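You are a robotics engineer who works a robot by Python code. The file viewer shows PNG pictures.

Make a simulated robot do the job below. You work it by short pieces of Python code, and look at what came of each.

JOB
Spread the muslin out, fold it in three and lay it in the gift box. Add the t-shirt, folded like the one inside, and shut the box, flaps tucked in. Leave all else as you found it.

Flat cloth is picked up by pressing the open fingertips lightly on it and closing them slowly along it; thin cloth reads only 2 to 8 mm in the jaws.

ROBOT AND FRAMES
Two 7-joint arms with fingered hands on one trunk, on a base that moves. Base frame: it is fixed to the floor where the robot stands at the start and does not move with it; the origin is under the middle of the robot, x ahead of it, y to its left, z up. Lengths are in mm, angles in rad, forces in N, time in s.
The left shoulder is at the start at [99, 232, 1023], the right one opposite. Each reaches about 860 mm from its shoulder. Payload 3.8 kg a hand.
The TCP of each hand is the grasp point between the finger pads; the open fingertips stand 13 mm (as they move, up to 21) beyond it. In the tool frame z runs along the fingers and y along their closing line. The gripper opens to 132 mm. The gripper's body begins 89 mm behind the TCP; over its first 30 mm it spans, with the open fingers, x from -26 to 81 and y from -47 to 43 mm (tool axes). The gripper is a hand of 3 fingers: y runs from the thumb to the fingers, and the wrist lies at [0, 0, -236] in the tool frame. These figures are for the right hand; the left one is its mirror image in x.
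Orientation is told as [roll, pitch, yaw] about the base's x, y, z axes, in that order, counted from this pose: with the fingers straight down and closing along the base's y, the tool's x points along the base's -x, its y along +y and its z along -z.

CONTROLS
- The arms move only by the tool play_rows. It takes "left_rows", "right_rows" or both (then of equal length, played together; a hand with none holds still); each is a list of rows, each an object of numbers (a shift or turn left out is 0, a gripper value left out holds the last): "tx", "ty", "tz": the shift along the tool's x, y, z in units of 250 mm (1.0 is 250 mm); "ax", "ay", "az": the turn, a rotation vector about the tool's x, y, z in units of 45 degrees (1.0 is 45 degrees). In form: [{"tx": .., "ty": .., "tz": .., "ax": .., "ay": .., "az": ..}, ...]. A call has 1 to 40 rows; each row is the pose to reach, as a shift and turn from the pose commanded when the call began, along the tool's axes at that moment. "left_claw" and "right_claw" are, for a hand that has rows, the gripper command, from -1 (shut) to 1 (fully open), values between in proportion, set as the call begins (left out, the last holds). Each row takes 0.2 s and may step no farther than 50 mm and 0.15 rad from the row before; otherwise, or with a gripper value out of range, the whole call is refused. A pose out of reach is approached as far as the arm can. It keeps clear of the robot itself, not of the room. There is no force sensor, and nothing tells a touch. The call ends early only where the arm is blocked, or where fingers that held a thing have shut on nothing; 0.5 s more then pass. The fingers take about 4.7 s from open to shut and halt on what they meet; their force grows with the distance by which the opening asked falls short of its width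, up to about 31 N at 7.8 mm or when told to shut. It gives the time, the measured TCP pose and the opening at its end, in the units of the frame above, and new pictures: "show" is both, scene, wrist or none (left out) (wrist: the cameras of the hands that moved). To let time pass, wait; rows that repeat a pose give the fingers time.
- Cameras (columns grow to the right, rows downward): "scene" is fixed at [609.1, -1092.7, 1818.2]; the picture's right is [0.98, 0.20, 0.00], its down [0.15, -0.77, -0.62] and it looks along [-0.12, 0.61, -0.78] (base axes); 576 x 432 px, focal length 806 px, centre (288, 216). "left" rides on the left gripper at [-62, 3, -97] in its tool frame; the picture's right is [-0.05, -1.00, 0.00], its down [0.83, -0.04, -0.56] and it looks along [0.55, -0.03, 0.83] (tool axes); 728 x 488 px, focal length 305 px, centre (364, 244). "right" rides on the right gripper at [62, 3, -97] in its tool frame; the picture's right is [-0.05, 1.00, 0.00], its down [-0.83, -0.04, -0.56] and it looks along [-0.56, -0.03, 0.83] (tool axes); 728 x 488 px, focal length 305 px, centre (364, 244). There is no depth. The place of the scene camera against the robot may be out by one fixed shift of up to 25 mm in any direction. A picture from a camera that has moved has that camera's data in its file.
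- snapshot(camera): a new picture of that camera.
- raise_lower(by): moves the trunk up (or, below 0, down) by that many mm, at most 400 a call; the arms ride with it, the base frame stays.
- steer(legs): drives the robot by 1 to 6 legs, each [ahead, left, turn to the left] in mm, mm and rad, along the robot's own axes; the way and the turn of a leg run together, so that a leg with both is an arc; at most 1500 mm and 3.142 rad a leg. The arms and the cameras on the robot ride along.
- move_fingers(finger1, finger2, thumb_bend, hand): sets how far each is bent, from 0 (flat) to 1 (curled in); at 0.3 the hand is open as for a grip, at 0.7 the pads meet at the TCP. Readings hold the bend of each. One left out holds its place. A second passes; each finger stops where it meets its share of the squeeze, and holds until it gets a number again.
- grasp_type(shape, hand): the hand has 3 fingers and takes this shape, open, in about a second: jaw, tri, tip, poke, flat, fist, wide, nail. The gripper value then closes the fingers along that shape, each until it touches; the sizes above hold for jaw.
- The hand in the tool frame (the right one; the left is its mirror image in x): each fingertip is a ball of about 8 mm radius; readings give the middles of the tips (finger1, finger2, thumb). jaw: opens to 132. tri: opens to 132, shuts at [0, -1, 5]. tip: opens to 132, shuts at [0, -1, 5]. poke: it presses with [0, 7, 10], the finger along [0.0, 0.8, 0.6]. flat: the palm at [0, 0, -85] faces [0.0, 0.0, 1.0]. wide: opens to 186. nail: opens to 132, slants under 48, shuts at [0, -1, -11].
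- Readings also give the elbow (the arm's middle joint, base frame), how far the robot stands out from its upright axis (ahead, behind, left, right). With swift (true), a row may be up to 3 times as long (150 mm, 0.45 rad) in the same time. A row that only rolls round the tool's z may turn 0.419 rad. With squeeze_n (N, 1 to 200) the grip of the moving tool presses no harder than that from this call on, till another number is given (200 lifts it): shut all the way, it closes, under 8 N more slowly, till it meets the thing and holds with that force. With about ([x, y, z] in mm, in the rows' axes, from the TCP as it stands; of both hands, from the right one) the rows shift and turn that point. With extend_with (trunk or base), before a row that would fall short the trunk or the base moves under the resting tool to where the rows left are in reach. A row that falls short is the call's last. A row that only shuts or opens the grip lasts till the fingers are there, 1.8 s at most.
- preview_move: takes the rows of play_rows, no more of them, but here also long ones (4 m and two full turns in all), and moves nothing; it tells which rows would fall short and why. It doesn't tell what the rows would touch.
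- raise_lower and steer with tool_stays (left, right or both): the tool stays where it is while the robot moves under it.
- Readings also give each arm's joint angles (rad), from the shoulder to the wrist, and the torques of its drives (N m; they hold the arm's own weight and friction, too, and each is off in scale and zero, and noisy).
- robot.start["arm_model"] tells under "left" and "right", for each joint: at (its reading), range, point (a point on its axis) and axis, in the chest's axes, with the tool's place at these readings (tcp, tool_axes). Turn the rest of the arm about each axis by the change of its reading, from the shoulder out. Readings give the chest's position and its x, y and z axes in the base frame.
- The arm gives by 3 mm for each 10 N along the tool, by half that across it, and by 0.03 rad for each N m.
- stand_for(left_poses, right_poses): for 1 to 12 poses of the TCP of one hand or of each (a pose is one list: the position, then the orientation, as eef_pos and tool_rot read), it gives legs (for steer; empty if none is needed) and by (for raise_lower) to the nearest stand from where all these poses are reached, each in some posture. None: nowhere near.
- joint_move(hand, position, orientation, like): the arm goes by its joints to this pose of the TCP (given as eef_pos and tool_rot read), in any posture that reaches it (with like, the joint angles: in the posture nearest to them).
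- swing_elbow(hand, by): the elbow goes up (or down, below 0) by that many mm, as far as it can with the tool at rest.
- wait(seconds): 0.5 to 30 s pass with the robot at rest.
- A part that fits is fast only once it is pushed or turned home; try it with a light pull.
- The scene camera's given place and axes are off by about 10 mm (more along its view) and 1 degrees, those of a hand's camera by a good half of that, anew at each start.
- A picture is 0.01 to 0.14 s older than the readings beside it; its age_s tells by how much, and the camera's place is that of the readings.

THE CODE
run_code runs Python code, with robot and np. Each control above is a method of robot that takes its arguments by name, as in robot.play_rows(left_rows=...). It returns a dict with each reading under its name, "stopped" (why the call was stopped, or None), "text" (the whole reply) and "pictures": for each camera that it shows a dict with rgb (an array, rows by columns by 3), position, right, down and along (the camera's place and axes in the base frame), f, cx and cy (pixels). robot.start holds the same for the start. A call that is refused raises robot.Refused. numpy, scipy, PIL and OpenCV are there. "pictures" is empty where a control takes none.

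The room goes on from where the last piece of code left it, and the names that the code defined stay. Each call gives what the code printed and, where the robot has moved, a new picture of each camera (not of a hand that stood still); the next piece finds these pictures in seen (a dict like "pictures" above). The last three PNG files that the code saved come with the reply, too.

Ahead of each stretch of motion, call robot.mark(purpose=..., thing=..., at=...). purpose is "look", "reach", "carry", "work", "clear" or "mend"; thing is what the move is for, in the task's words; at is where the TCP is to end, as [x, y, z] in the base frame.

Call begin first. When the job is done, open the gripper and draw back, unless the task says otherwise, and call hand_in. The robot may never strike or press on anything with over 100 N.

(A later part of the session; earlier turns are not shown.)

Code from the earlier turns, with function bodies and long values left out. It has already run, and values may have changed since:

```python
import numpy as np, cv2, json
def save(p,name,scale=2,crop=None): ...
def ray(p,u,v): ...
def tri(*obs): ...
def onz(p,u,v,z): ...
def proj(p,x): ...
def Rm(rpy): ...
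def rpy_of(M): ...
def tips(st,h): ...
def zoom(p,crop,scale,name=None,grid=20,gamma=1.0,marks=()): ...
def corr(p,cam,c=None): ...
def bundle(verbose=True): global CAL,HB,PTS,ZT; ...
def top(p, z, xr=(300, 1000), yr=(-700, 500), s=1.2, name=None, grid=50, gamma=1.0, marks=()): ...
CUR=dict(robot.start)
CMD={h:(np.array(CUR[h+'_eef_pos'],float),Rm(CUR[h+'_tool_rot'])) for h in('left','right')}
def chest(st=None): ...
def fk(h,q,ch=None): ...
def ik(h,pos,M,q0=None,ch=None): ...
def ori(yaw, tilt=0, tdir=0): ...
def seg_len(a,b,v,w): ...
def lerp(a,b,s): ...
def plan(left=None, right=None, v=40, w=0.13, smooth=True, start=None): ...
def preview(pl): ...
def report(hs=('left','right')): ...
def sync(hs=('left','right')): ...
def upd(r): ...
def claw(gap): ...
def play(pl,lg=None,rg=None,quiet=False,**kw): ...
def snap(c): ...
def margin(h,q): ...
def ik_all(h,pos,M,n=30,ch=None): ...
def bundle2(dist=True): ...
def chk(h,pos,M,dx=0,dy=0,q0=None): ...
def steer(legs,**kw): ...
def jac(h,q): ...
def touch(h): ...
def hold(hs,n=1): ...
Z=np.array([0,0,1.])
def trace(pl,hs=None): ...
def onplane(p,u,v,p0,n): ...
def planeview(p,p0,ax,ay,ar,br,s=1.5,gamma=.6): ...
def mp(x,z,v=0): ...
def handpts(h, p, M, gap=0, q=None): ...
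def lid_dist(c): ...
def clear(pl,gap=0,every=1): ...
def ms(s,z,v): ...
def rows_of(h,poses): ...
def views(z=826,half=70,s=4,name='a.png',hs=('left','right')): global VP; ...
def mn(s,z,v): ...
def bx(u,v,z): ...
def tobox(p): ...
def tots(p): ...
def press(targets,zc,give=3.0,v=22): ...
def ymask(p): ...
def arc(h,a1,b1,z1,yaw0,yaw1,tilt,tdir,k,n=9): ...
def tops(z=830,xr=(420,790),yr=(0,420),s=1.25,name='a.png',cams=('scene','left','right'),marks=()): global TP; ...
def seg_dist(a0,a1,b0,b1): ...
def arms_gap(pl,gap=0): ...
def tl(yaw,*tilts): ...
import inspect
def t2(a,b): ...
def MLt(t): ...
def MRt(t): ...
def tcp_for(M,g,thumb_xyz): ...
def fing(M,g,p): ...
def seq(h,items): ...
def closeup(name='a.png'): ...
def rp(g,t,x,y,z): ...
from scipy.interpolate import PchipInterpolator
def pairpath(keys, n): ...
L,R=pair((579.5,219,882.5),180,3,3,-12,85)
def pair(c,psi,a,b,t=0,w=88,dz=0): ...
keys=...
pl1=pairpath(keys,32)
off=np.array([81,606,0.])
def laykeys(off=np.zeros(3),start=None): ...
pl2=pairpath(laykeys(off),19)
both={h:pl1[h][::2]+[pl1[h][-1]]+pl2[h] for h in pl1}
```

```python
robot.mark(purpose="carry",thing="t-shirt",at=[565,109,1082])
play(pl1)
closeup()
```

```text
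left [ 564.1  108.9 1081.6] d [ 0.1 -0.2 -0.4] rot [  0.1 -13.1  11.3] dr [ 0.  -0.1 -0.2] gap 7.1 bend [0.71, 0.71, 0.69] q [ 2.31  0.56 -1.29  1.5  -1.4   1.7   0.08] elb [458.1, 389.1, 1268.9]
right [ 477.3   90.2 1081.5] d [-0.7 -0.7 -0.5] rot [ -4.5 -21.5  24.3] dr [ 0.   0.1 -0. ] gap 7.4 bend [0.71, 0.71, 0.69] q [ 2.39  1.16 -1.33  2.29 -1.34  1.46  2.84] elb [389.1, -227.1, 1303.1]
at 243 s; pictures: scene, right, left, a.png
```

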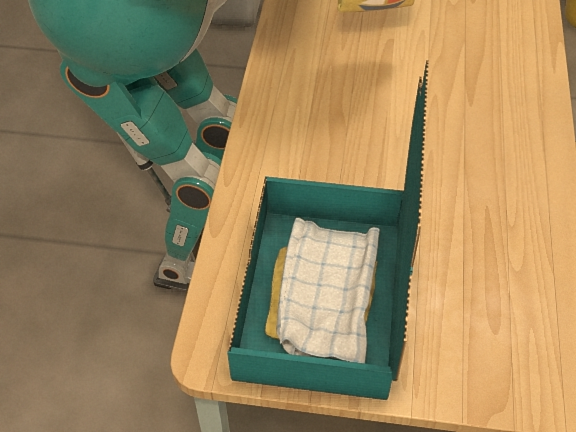

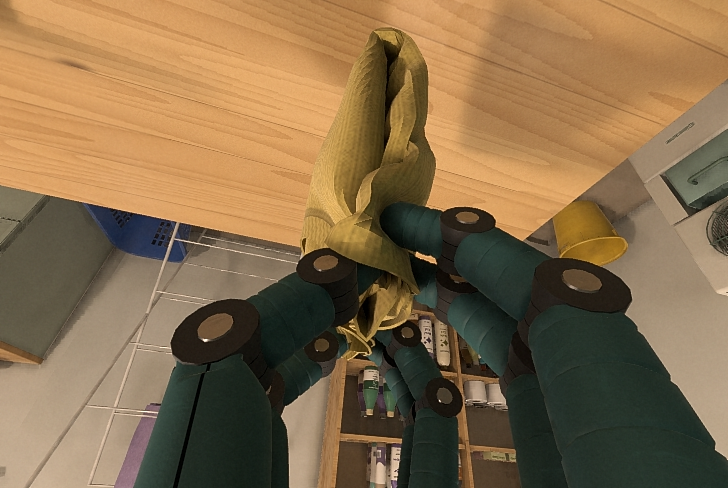

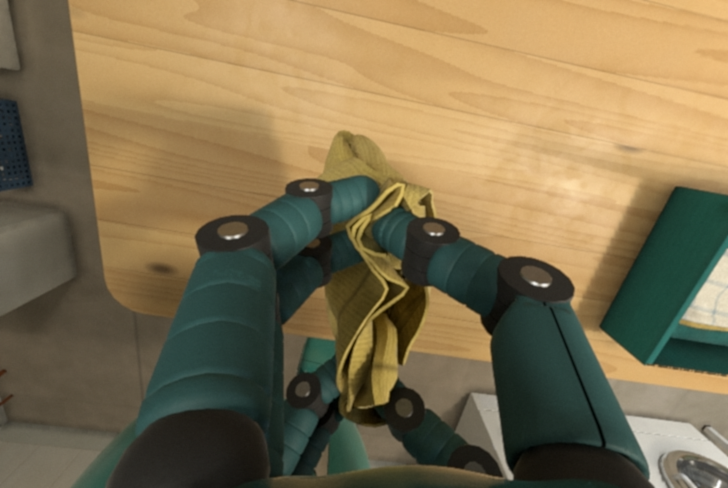

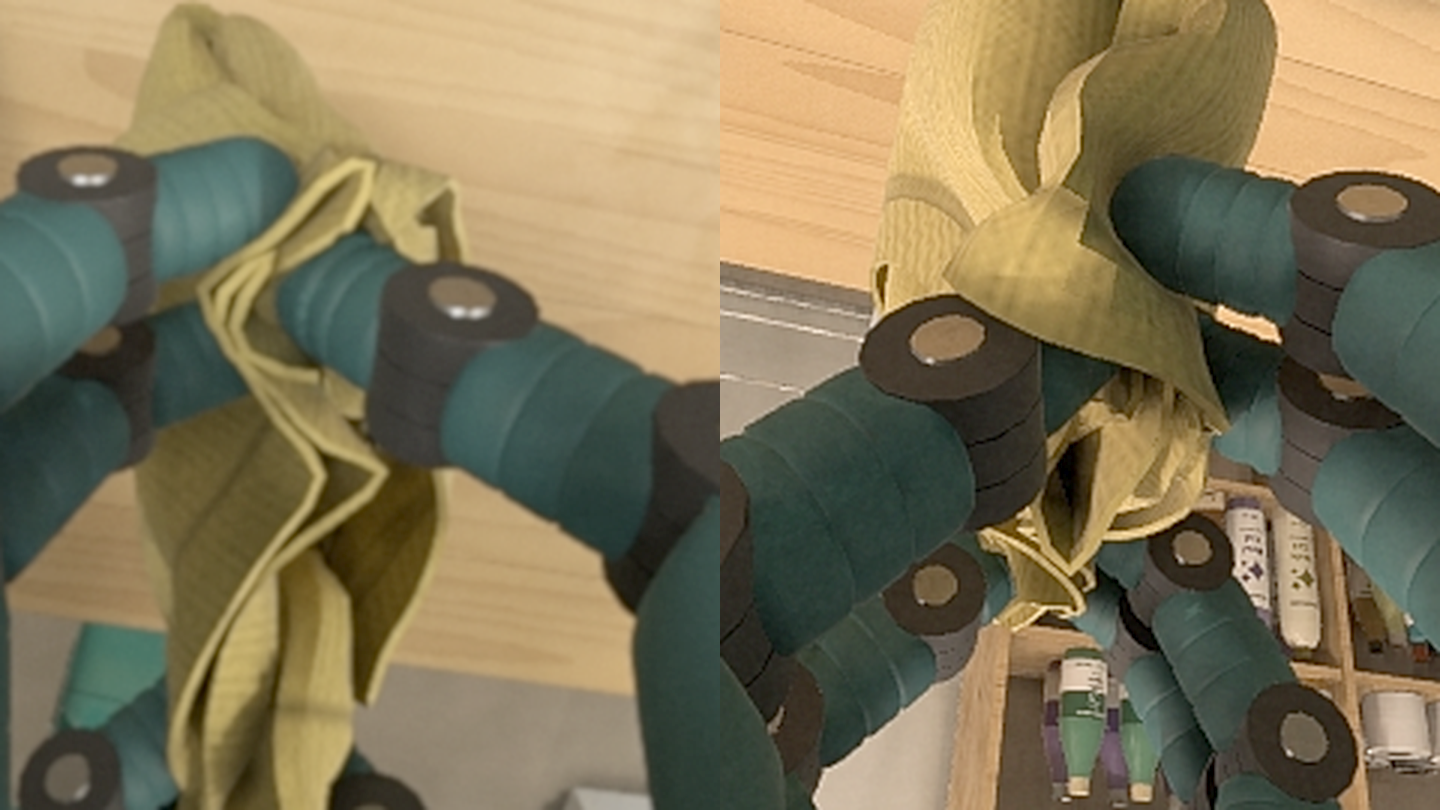

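```python
PS=snap('scene'); cS=corr(PS,'scene'); PL=snap('left'); PR=snap('right'); cL=corr(PL,'left'); cR=corr(PR,'right')
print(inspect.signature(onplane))
zoom(PS,(320,0,440,40),8,'a.png',grid=10)
print(tri((cS,339,10),(cR,385,28)), tri((cS,413,5),(cL,344,131)))
```

```text
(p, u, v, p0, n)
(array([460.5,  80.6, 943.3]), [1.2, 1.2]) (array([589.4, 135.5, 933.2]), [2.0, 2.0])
at 248 s; pictures: a.png
```

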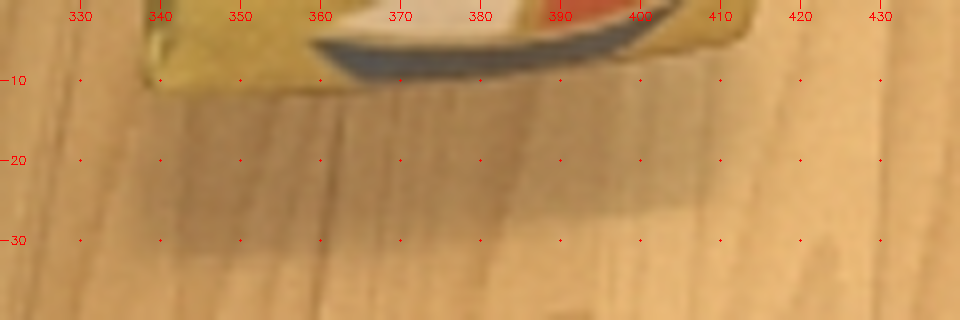

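```python
robot.mark(purpose="carry",thing="t-shirt",at=[483,-485,1082])
r=steer([[-85,-590,-0.02]])
print(CUR['robot x, y, heading'],CUR['stopped']); report()
PS=snap('scene'); zoom(PS,(200,100,460,420),3,'a.png',grid=20)
```

```text
base [-3.1, -419.0, -0.027] chest [24.4, -414.4, 1121.4]
[-3.1, -419.0, -0.027] None
left [ 470.2 -484.7 1082.1] d [0. 0. 0.] rot [  0.  -13.    9.9] dr [0. 0. 0.] gap 6.9 bend [0.71, 0.7, 0.69] q [ 2.31  0.56 -1.29  1.5  -1.4   1.7   0.08] elb [371.1, -201.0, 1268.9]
right [ 383.2 -500.9 1082.1] d [0. 0. 0.] rot [ -4.4 -21.5  22.8] dr [0. 0. 0.] gap 7.1 bend [0.71, 0.71, 0.69] q [ 2.39  1.16 -1.33  2.28 -1.34  1.46  2.84] elb [286.1, -815.9, 1303.1]
at 256 s; pictures: scene, right, left, a.png
```

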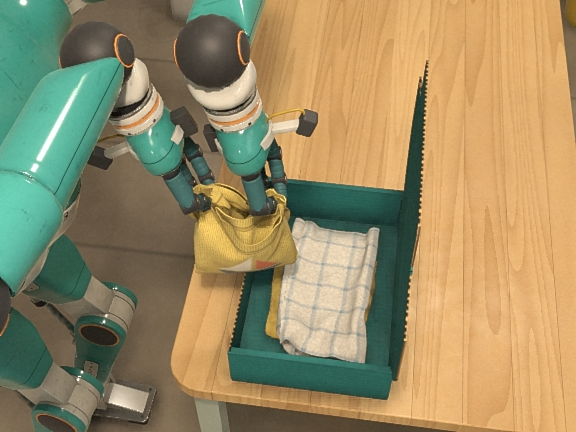

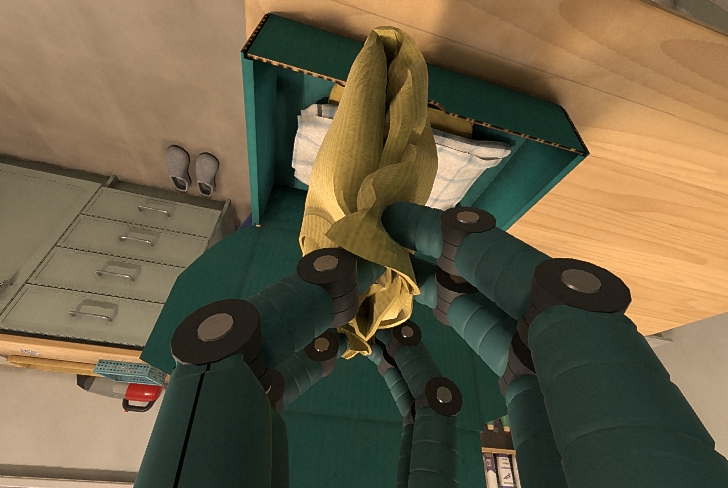

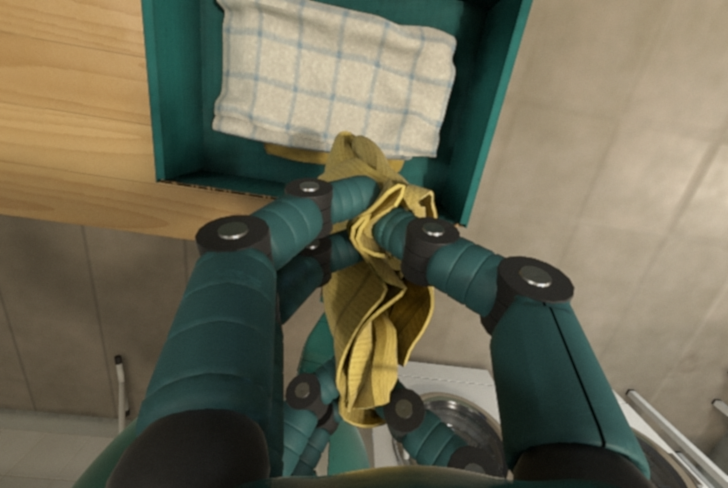

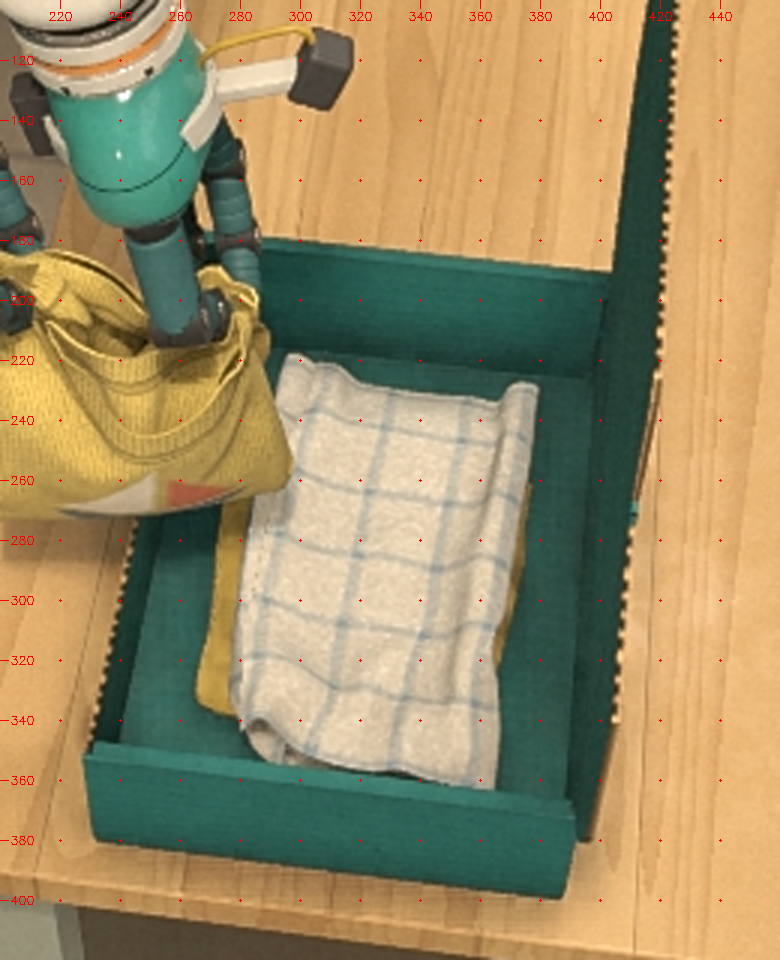

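```python
PS=snap('scene'); cS=corr(PS,'scene'); PL=snap('left'); PR=snap('right'); cL=corr(PL,'left'); cR=corr(PR,'right')
cs=[bx(su*106.5,sv*153,904) for su in (-1,1) for sv in (-1,1)]
for c in cs: print(c.round(0),np.round(proj(cL,c),0),np.round(proj(cR,c),0),np.round(proj(cS,c),0))
zoom(PL,(130,0,560,240),3,'a.png',grid=20,gamma=0.8)
zoom(PS,(180,150,420,400),4,'b.png',grid=20)
a=tri((cS,197,271),(cR,385,28)); b=tri((cS,296,262),(cL,344,131)); print(a,b,tobox(a[0]),tobox(b[0]))
```

```text
[ 431. -596.  904.] [466. 229.] [247.  58.] [228. 351.]
[ 410. -291.  904.] [155. 187.] [592. 156.] [265. 176.]
[ 643. -582.  904.] [538. -30.] [257. 225.] [392. 372.]
[ 623. -277.  904.] [ 125. -111.] [470. 267.] [404. 190.]
(array([ 366.8, -508.8,  942.1]), [2.1, 2.1]) (array([ 495.8, -458.7,  932.6]), [2.4, 2.4]) [-164.4  -61.6  942.1] [-32.4 -20.2 932.6]
at 261 s; pictures: a.png, b.png
```

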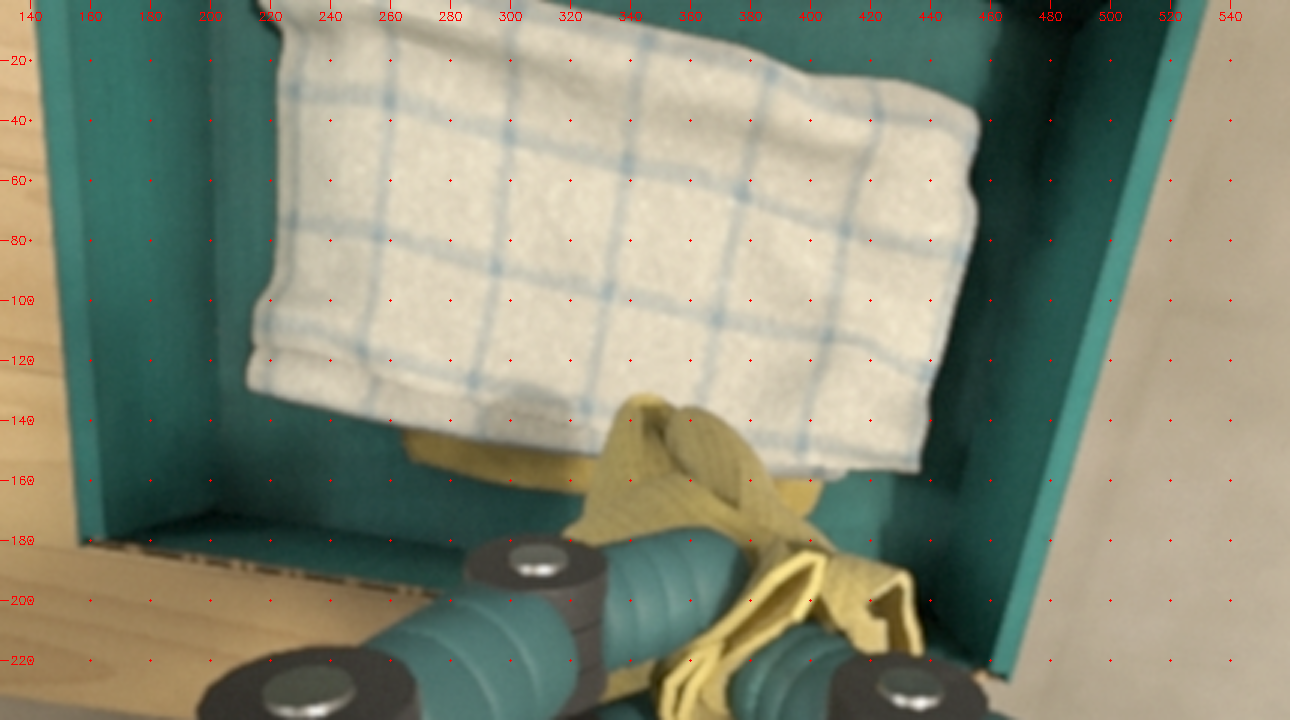

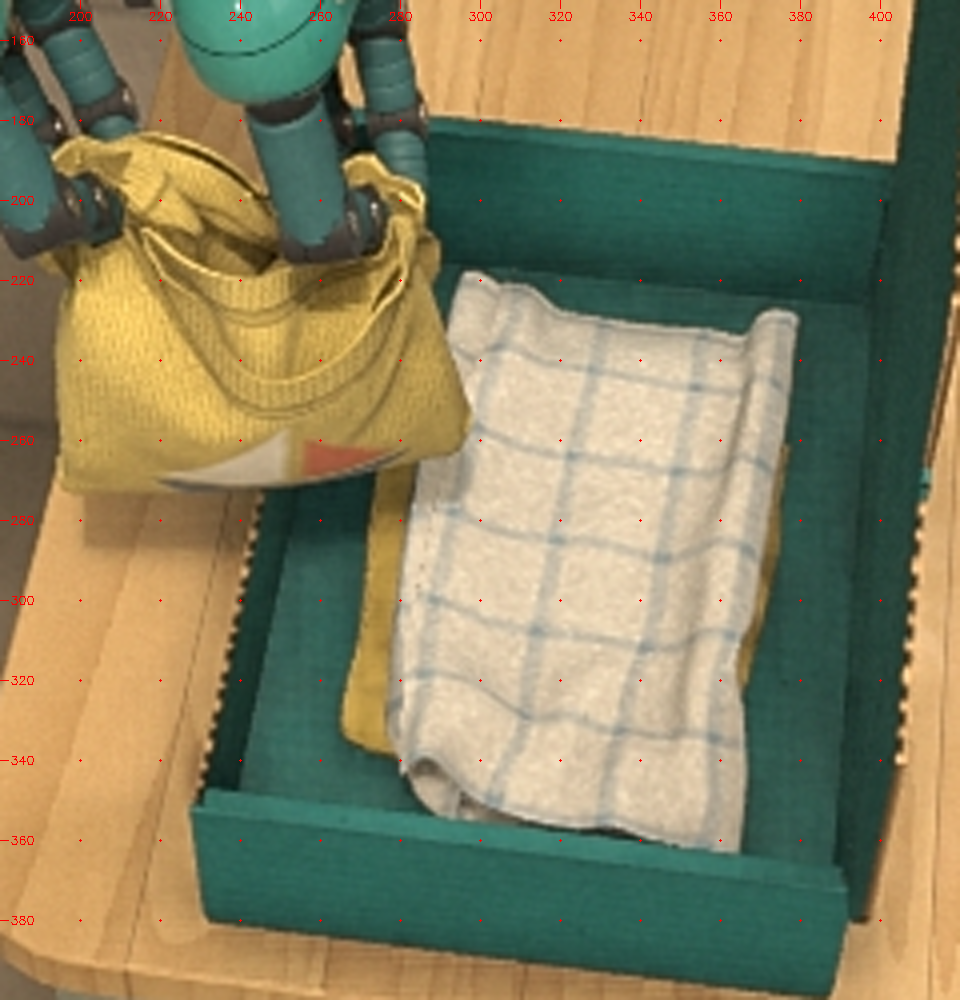

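```python
for a,b in [((319,285),(333,97)),((341,312),(378,66)),((314,307),(369,107)),((323,264),(295,90)),((349,267),(300,45)),((311,329),(407,113))]:
    p,e=tri((cS,*a),(cL,*b)); print(tobox(p).round(0),e)
def pair(c,psi,a,b,t=0,w=88,dz=0,yl=None,yr=None):
    d=np.array([np.cos(np.radians(psi)),np.sin(np.radians(psi)),0]); c=np.array(c,float)
    L=(c+d*w/2+Z*dz/2, tl(yl,(a,psi+180),(t,psi-90)))
    R=(c-d*w/2-Z*dz/2, tl(yr,(b,psi),(t,psi-90)))
    return L,R
def pairpath(keys,n):
    K=np.array(keys,float); f=PchipInterpolator(K[:,0],K[:,1:],axis=0)
    pl={'left':[],'right':[]}
    for i in range(1,n+1):
        k=f(i); L,R=pair(k[:3],*k[3:]); pl['left'].append(L); pl['right'].append(R)
    return pl
c0=(CMD['left'][0]+CMD['right'][0])/2
s0=(*c0,10.5,-13,22,0,88,0,10,22.3)
L,R=pair(s0[:3],*s0[3:]); print(L[0]-CMD['left'][0],np.abs(L[1]-CMD['left'][1]).max(),R[0]-CMD['right'][0],np.abs(R[1]-CMD['right'][1]).max())
kA=[(0,*s0),(4,*bx(-30,-66,1076),2,-19,28,0,90,4,-4,16),(7,*bx(-3,-76,1045),-2,-21,30,0,91,7,-8,13),(9,*bx(-2,-78,1022),-2,-21,30,0,91,7,-8,13)]
plA=pairpath(kA,9)
r=preview(plA); arms_gap(plA,7); clear(plA,7)
```

```text
[ -2.  -2. 856.] [1.1, 1.1]
[ 33. -43. 854.] [0.0, 0.0]
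[ -6. -40. 854.] [0.5, 0.5]
[ -1.  37. 854.] [0.8, 0.8]
[ 38.  33. 859.] [0.9, 0.9]
[ -6. -79. 859.] [0.2, 0.2]
[-0.23678407 -0.08163688  0.        ] 0.002253393470027197 [0.23678407 0.08163688 0.        ] 0.005824990660737106
{'left': 9, 'right': 9} every row is in reach
left fingertips at the last pose, as now bent (base frame): [[589.0, -509.0, 1027.0], [567.0, -506.0, 1018.0], [575.0, -520.0, 1024.0]]
right fingertips at the last pose, as now bent (base frame): [[474.0, -509.0, 1009.0], [495.0, -502.0, 1020.0], [486.0, -518.0, 1019.0]]
hand gap (27, 1, 18, 17) forearm axes 116 {'left': array([ 2.21,  0.43, -1.38,  1.22, -1.63,  1.49, -0.41]), 'right': array([ 2.25,  1.07, -1.51,  2.16, -1.74,  1.4 ,  2.94])}
left lid clearance (np.float64(20.9), 8, 20) lowest non-tip 1023 q end [ 2.21  0.43 -1.38  1.22 -1.63  1.49 -0.41] err 0.0
right lid clearance (np.float64(133.5), 8, 5) lowest non-tip 1008 q end [ 2.25  1.07 -1.51  2.16 -1.74  1.4   2.94] err 0.0
at 261 s; pictures: scene
```

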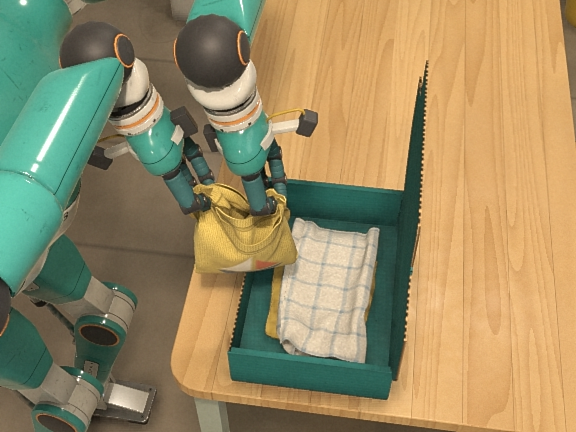

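```python
robot.mark(purpose="carry",thing="t-shirt",at=list(plA['left'][-1][0].round(0)))
play(plA)
PS=snap('scene'); cS=corr(PS,'scene'); PL=snap('left'); PR=snap('right'); cL=corr(PL,'left'); cR=corr(PR,'right')
zoom(PS,(220,150,440,400),4,'a.png',grid=20)
```

```text
left [ 575.9 -516.  1025.5] d [ 0.5 -0.1  0. ] rot [  2.3 -20.9  -8.6] dr [-0.  -0.  -0.2] gap 6.9 bend [0.71, 0.7, 0.7] q [ 2.21  0.44 -1.37  1.22 -1.64  1.5  -0.41] elb [383.0, -234.9, 1225.1]
right [ 484.4 -512.1 1018.3] d [-0.1  0.7 -0.2] rot [ -8.5 -29.   15.3] dr [-0.  -0.1  0.1] gap 7.1 bend [0.71, 0.71, 0.69] q [ 2.25  1.07 -1.51  2.17 -1.74  1.4   2.94] elb [318.9, -801.1, 1265.0]
at 265 s; pictures: scene, right, left, a.png
```

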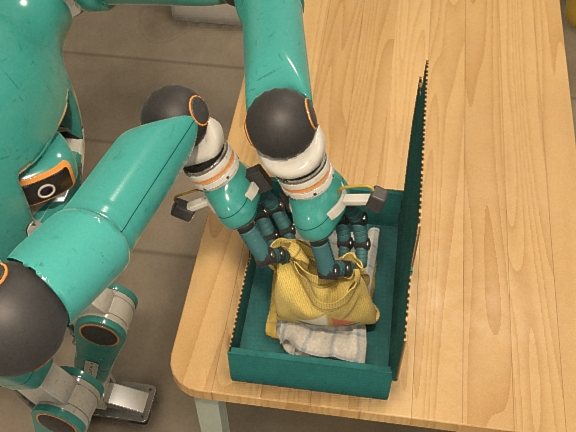

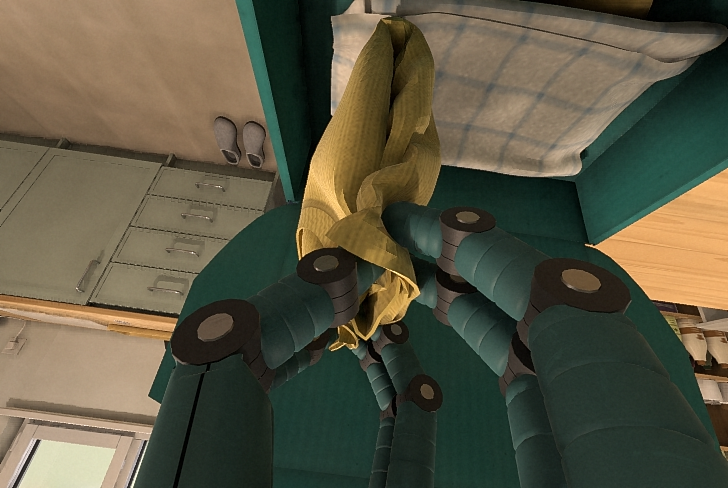

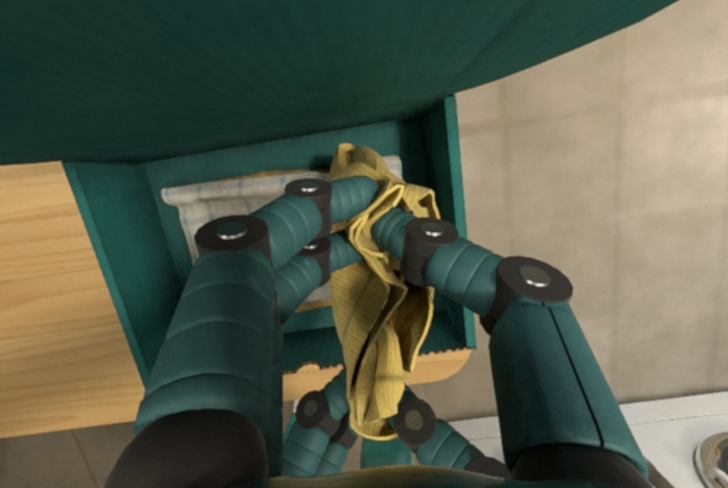

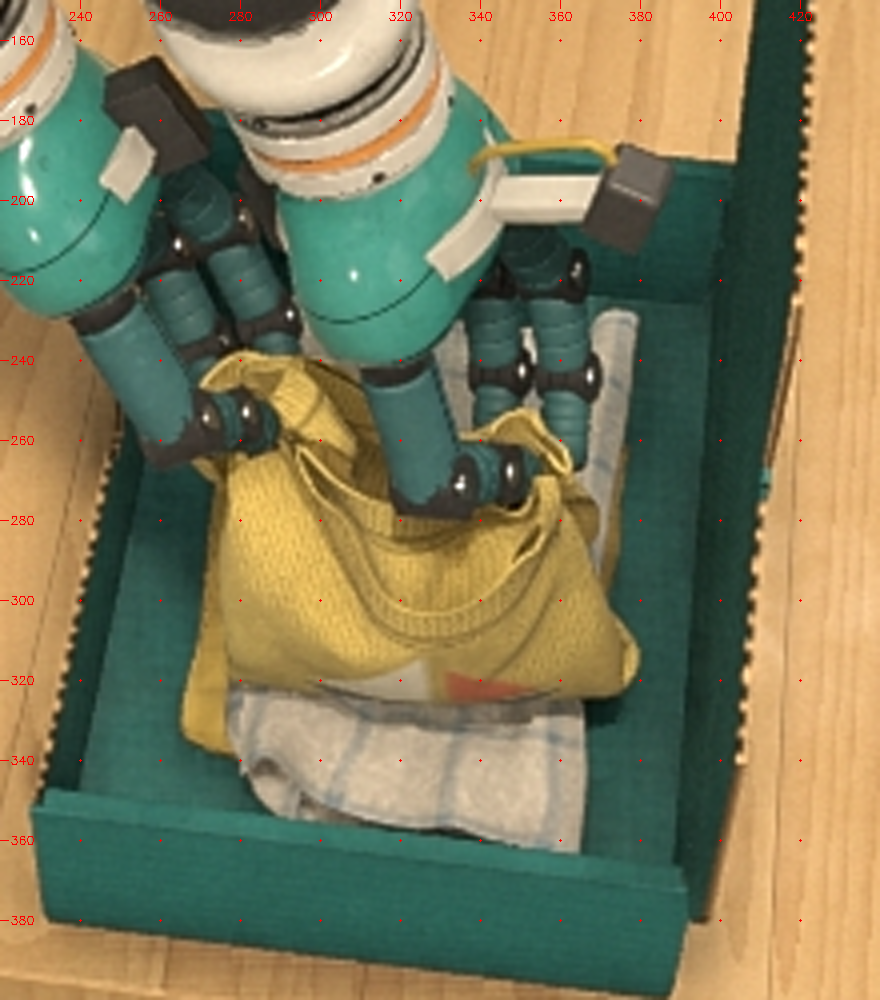

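```python
a=tri((cS,277,320),(cR,390,17)); b=tri((cS,378,318),(cL,345,143)); print(tobox(a[0]).round(0),a[1],tobox(b[0]).round(0),b[1])
print([tobox(CMD[h][0]).round(0) for h in ('left','right')])
```

```text
[-53. -82. 877.] [0.2, 0.2] [ 87. -68. 892.] [3.1, 3.1]
[array([  43.,  -83., 1026.]), array([ -47.,  -73., 1018.])]
at 265 s; pictures: none, as the robot has not moved
```

```python
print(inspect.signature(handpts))
try:
    hp=handpts('left',9); print(type(hp), np.round(np.array(hp),0))
except Exception as e:
    print(e)
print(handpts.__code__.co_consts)
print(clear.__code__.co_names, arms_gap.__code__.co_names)
```

```text
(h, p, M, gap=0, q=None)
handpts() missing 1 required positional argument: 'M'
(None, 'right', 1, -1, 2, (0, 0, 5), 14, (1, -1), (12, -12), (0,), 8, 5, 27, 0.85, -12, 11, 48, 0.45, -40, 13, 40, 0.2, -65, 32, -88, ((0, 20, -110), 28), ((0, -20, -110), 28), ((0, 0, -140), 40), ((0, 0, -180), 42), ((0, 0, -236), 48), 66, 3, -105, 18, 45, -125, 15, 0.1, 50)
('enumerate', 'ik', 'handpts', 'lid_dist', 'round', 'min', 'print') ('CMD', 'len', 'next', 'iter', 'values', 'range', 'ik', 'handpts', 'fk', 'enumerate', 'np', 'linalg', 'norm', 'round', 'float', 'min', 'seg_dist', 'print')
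at 265 s; pictures: none, as the robot has not moved
```

```python
def boxd(q,lo,hi):
    d=np.maximum(np.maximum(np.array(lo)-q,q-np.array(hi)),0); return np.linalg.norm(d)
WALLS={'front':((-107,-153,825),(-103,153,904)),'back':((103,-153,825),(107,153,904)),'left':((-107,140,825),(107,153,904)),'right':((-107,-153,825),(107,-140,904))}
def walls(pl,gap):
    for h in pl:
        best=(1e9,); low=1e9
        for i,(p,M) in enumerate(pl[h]):
            for j,(c,r) in enumerate(handpts(h,p,M,gap)):
                q=tobox(c); low=min(low,q[2]-r)
                for n,(lo,hi) in WALLS.items():
                    d=boxd(q,lo,hi)-r
                    if d<best[0]: best=(round(d,1),n,i,j)
        print(h,'wall',best,'lowest',round(low))
sA=kA[-1][1:]
kB=[(0,*sA),(3,*bx(-11,-74,1003),0,-21,30,0,91,-2,-6,13),(6,*bx(-10,-44,992),2,-21,30,4,91,-2,-5,14),(10,*bx(-7,2,966),3.8,-21,30,8,91,0,-4,15),
    (14,*bx(-4,38,929),3.8,-21,30,11,91,0,-3,16),(17,*bx(-3,54,900),3.8,-21,30,12,91,0,-3,16),(19,*bx(-3,57,890),3.8,-21,30,12,91,0,-3,16)]
plB=pairpath(kB,19)
r=preview(plB); arms_gap(plB,7); clear(plB,7); walls(plB,7); walls({h:plB[h][-1:] for h in plB},24)
```

```text
{'left': 19, 'right': 19} every row is in reach
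left fingertips at the last pose, as now bent (base frame): [[578.0, -368.0, 890.0], [556.0, -368.0, 880.0], [566.0, -381.0, 890.0]]
right fingertips at the last pose, as now bent (base frame): [[464.0, -381.0, 880.0], [484.0, -372.0, 889.0], [476.0, -388.0, 891.0]]
hand gap (24, 2, 18, 17) forearm axes 117 {'left': array([ 1.86,  0.91, -1.43,  1.8 , -1.88,  1.16, -0.17]), 'right': array([ 1.86,  0.44, -1.36,  1.85, -2.14,  1.77,  2.98])}
left lid clearance (np.float64(21.1), 17, 20) lowest non-tip 881 q end [ 1.86  0.91 -1.43  1.8  -1.88  1.16 -0.17] err 0.0
right lid clearance (np.float64(135.4), 17, 5) lowest non-tip 875 q end [ 1.86  0.44 -1.36  1.85 -2.14  1.77  2.98] err 0.0
left wall (np.float64(14.9), 'left', 18, 2) lowest 871
right wall (np.float64(2.3), 'front', 18, 2) lowest 869
left wall (np.float64(11.2), 'left', 0, 2) lowest 870
right wall (np.float64(1.6), 'front', 0, 2) lowest 866
at 267 s; pictures: scene
```

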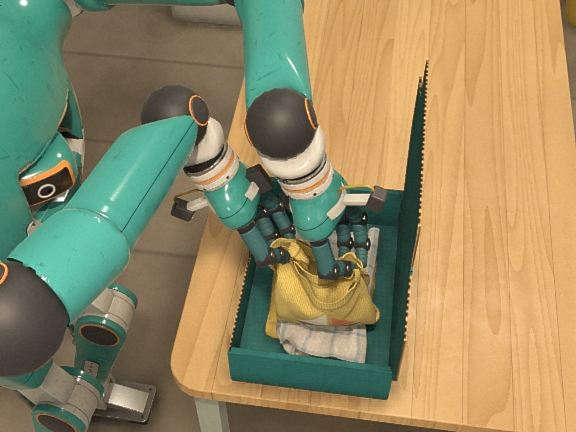

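```python
kB=[(0,*sA),(3,*bx(-11,-74,1003),0,-20,28,0,91,-2,-6,13),(6,*bx(-10,-44,992),2,-19,26,4,91,-2,-5,14),(10,*bx(-6,2,966),3.8,-19,25,8,91,0,-4,15),
    (14,*bx(-2,38,929),3.8,-19,24,11,91,0,-3,16),(17,*bx(0,54,901),3.8,-19,24,12,91,0,-3,16),(19,*bx(0,57,891),3.8,-19,24,12,91,0,-3,16)]
plB=pairpath(kB,19)
r=preview(plB); arms_gap(plB,7); clear(plB,7); walls(plB,7); walls({h:plB[h][-1:] for h in plB},24)
```

```text
{'left': 19, 'right': 19} every row is in reach
left fingertips at the last pose, as now bent (base frame): [[581.0, -368.0, 891.0], [559.0, -368.0, 882.0], [568.0, -381.0, 891.0]]
right fingertips at the last pose, as now bent (base frame): [[467.0, -381.0, 882.0], [488.0, -372.0, 889.0], [479.0, -388.0, 892.0]]
hand gap (14, 13, 19, 19) forearm axes 106 {'left': array([ 1.85,  0.9 , -1.41,  1.76, -1.83,  1.17, -0.22]), 'right': array([ 2.01,  0.46, -1.49,  1.77, -1.91,  1.6 ,  2.98])}
left lid clearance (np.float64(13.8), 17, 20) lowest non-tip 882 q end [ 1.85  0.9  -1.41  1.76 -1.83  1.17 -0.22] err 0.0
right lid clearance (np.float64(132.4), 17, 5) lowest non-tip 878 q end [ 2.01  0.46 -1.49  1.77 -1.91  1.6   2.98] err 0.0
left wall (np.float64(15.4), 'left', 18, 2) lowest 872
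right wall (np.float64(8.4), 'front', 18, 2) lowest 871
left wall (np.float64(11.8), 'left', 0, 2) lowest 871
right wall (np.float64(7.5), 'front', 0, 2) lowest 869
at 267 s; pictures: scene
```

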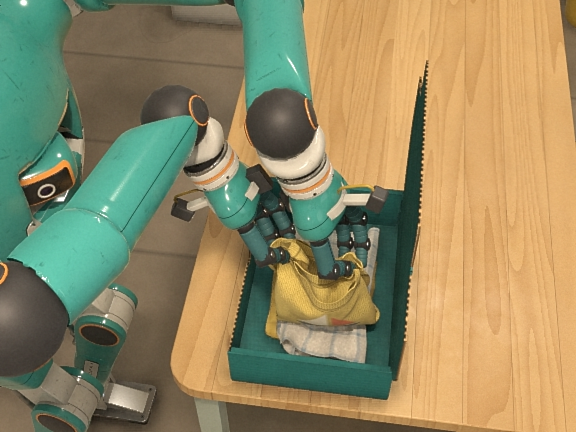

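```python
robot.mark(purpose="carry",thing="t-shirt",at=list(plB['left'][-1][0].round(0)))
play(plB)
PS=snap('scene'); cS=corr(PS,'scene'); PL=snap('left'); PR=snap('right'); cL=corr(PL,'left'); cR=corr(PR,'right')
zoom(PS,(220,150,440,400),4,'a.png',grid=20)
```

```text
left [ 568.6 -376.1  891.4] d [0.2 0.4 0.4] rot [-10.1 -20.    1. ] dr [ 0.2 -0.1  0.3] gap 6.9 bend [0.71, 0.7, 0.7] q [ 1.85  0.9  -1.42  1.76 -1.82  1.17 -0.22] elb [376.1, -62.0, 1153.0]
right [ 477.4 -382.4  891.5] d [-0.2  0.1  0.5] rot [-17.9 -20.3  21.9] dr [-0.1 -0.1  0.1] gap 7.1 bend [0.71, 0.71, 0.69] q [ 2.09  0.46 -1.58  1.77 -1.85  1.51  3.01] elb [383.0, -630.9, 1186.0]
at 273 s; pictures: scene, right, left, a.png
```

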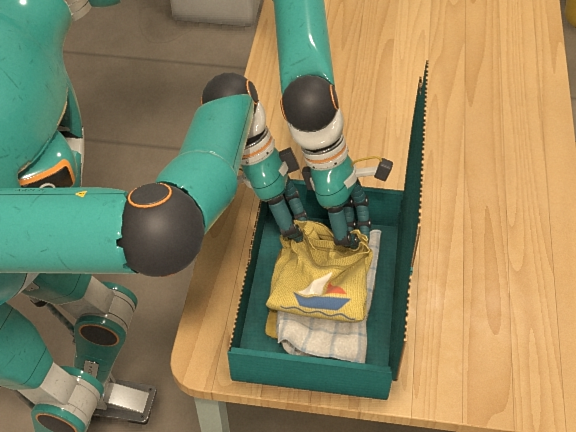

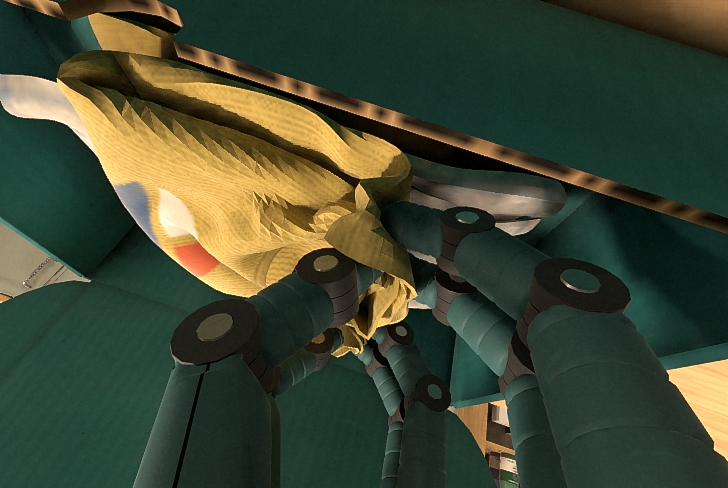

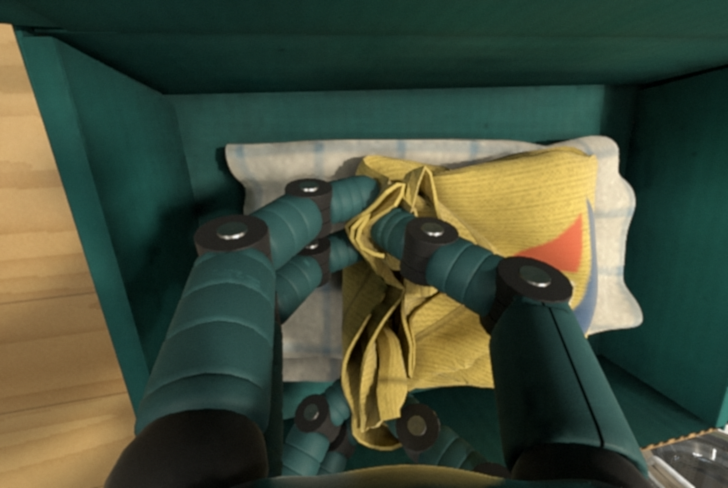

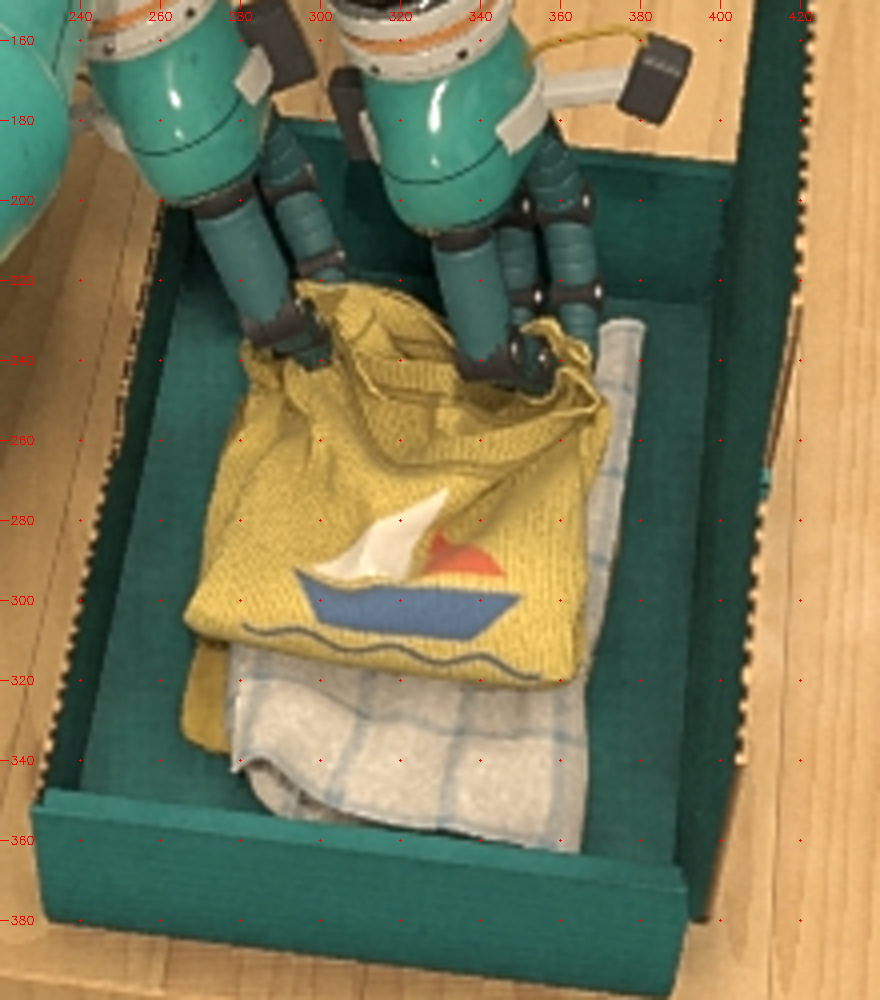

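```python
sB=kB[-1][1:]
kC=[(0,*sB),(2,*bx(0,64,892),3.8,-19,24,9,93,0,-3,16),(6,*bx(0,65,892),3.8,-19,24,8,93,0,-3,16)]
plC1=pairpath(kC,6)
kD=[(0,*kC[-1][1:]),(3,*bx(0,84,898),3.8,-19,24,-4,94,0,-3,16),(6,*bx(0,100,912),3.8,-19,24,-12,95,0,-3,16),(9,*bx(-8,105,960),3.8,-19,24,-10,98,0,-3,18),(11,*bx(-22,105,1000),3.8,-17,22,-5,102,0,-3,20)]
plD=pairpath(kD,11)
walls(plC1,22); walls(plD,22); clear(plD,22); arms_gap(plD,22)
r=preview({h:plC1[h]+plD[h] for h in plD})
```

```text
left wall (np.float64(9.7), 'left', 1, 2) lowest 872
right wall (np.float64(7.4), 'front', 0, 2) lowest 870
left wall (np.float64(6.6), 'left', 3, 1) lowest 876
right wall (np.float64(5.3), 'left', 4, 1) lowest 873
left lid clearance (np.float64(11.9), 4, 20) lowest non-tip 889 q end [ 2.1   0.92 -1.41  1.72 -1.6   1.56 -0.35] err 0.0
right lid clearance (np.float64(135.1), 0, 5) lowest non-tip 883 q end [ 1.92  0.47 -1.04  1.84 -1.88  1.76  2.92] err 0.0
hand gap (17, 0, 19, 19) forearm axes 108 {'left': array([ 2.1 ,  0.92, -1.41,  1.72, -1.6 ,  1.56, -0.35]), 'right': array([ 1.92,  0.47, -1.04,  1.84, -1.88,  1.76,  2.92])}
{'left': 17, 'right': 17} every row is in reach
left fingertips at the last pose, as now bent (base frame): [[561.0, -322.0, 1001.0], [539.0, -319.0, 994.0], [549.0, -334.0, 998.0]]
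right fingertips at the last pose, as now bent (base frame): [[435.0, -333.0, 993.0], [456.0, -325.0, 1001.0], [449.0, -342.0, 999.0]]
at 278 s; pictures: scene
```

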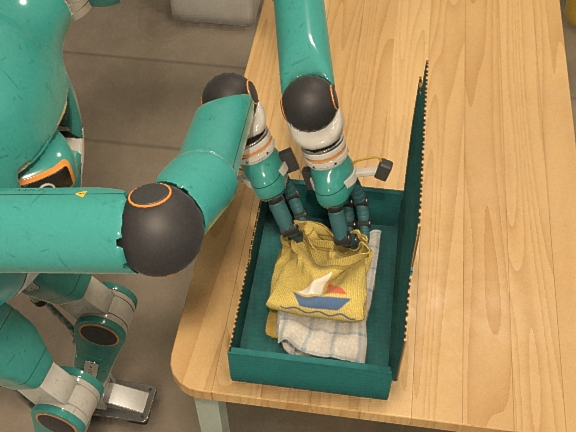

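```python
play({h:plC1[h][:2] for h in plC1},quiet=True)
robot.mark(purpose="clear",thing="t-shirt",at=list(plD['left'][-1][0].round(0)))
play({h:plC1[h][2:]+plC1[h][-1:]+plD[h] for h in plD},lg=22,rg=24)
PS=snap('scene'); cS=corr(PS,'scene'); PL=snap('left'); PR=snap('right'); cL=corr(PL,'left'); cR=corr(PR,'right')
zoom(PS,(220,150,440,400),4,'a.png',grid=20)
```

```text
left [ 549.  -328.9 1000. ] d [0.2 0.8 0. ] rot [  7.2 -16.4  -5. ] dr [-0.  -0.2 -0.3] gap 22.1 bend [0.63, 0.63, 0.63] q [ 2.1   0.92 -1.4   1.73 -1.61  1.56 -0.35] elb [368.0, -75.0, 1223.8]
right [ 446.1 -336.3 1000.2] d [-0.9  0.2  0.2] rot [ -1.2 -22.7  19.1] dr [ 0.1 -0.2 -0.2] gap 24.4 bend [0.62, 0.62, 0.63] q [ 1.96  0.49 -1.08  1.85 -1.86  1.72  2.94] elb [386.9, -653.0, 1157.0]
at 286 s; pictures: scene, right, left, a.png
```

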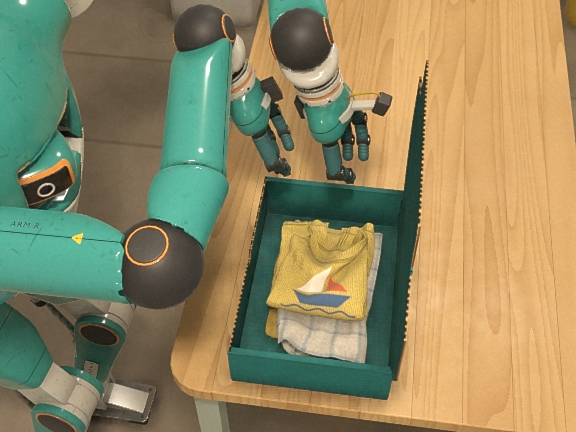

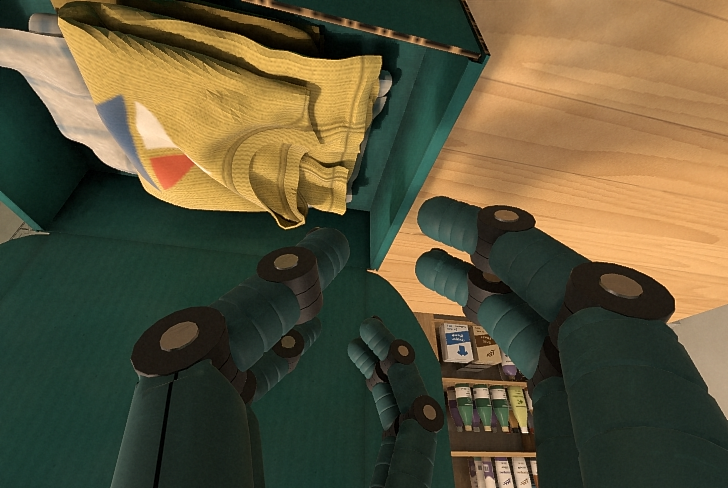

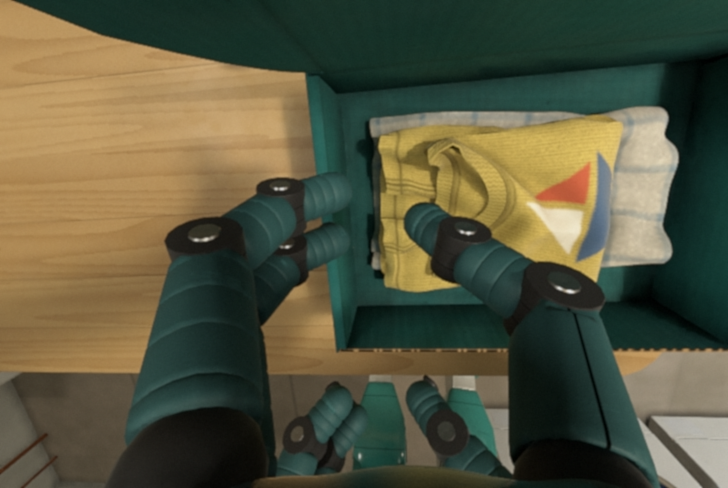

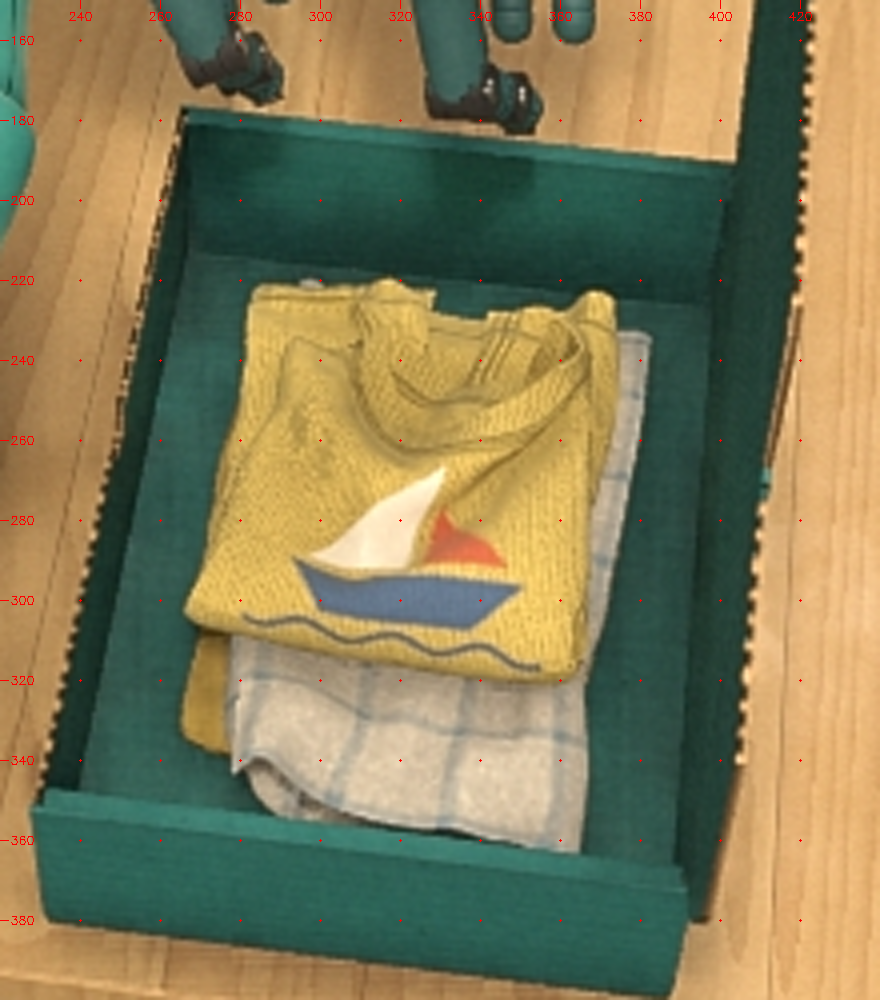

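```python
zoom(PL,(350,90,690,310),4,'a.png',grid=20,gamma=0.9)
zoom(PR,(40,0,420,240),3.5,'b.png',grid=20,gamma=0.9)
def t3(s=None,l=None,r=None):
    o=[(c,*x) for c,x in ((cS,s),(cL,l),(cR,r)) if x is not None]; p,e=tri(*o); return tobox(p).round(0),e
print('fold far',t3((365,318),(622,121),(157,193)))
print('fold near',t3((267,303),None,(59,14)))
print('hem far',t3((373,224),(380,136),(345,212)))
print('hem near',t3((284,222),(386,287),(381,56)))
print('collar far',t3((362,229),(430,148),(299,226)))
print('mast',t3((331,267),(526,200),None))
```

```text
fold far (array([ 65., -59., 874.]), [1.6, 2.2, 1.3])
fold near (array([-71., -57., 879.]), [0.3, 0.3])
hem far (array([ 66., 109., 868.]), [1.6, 1.5, 1.8])
hem near (array([-71., 112., 846.]), [0.7, 2.1, 2.6])
collar far (array([ 52.,  71., 901.]), [3.2, 4.8, 4.4])
mast (array([ 13.,   7., 890.]), [1.6, 1.6])
at 286 s; pictures: a.png, b.png
```

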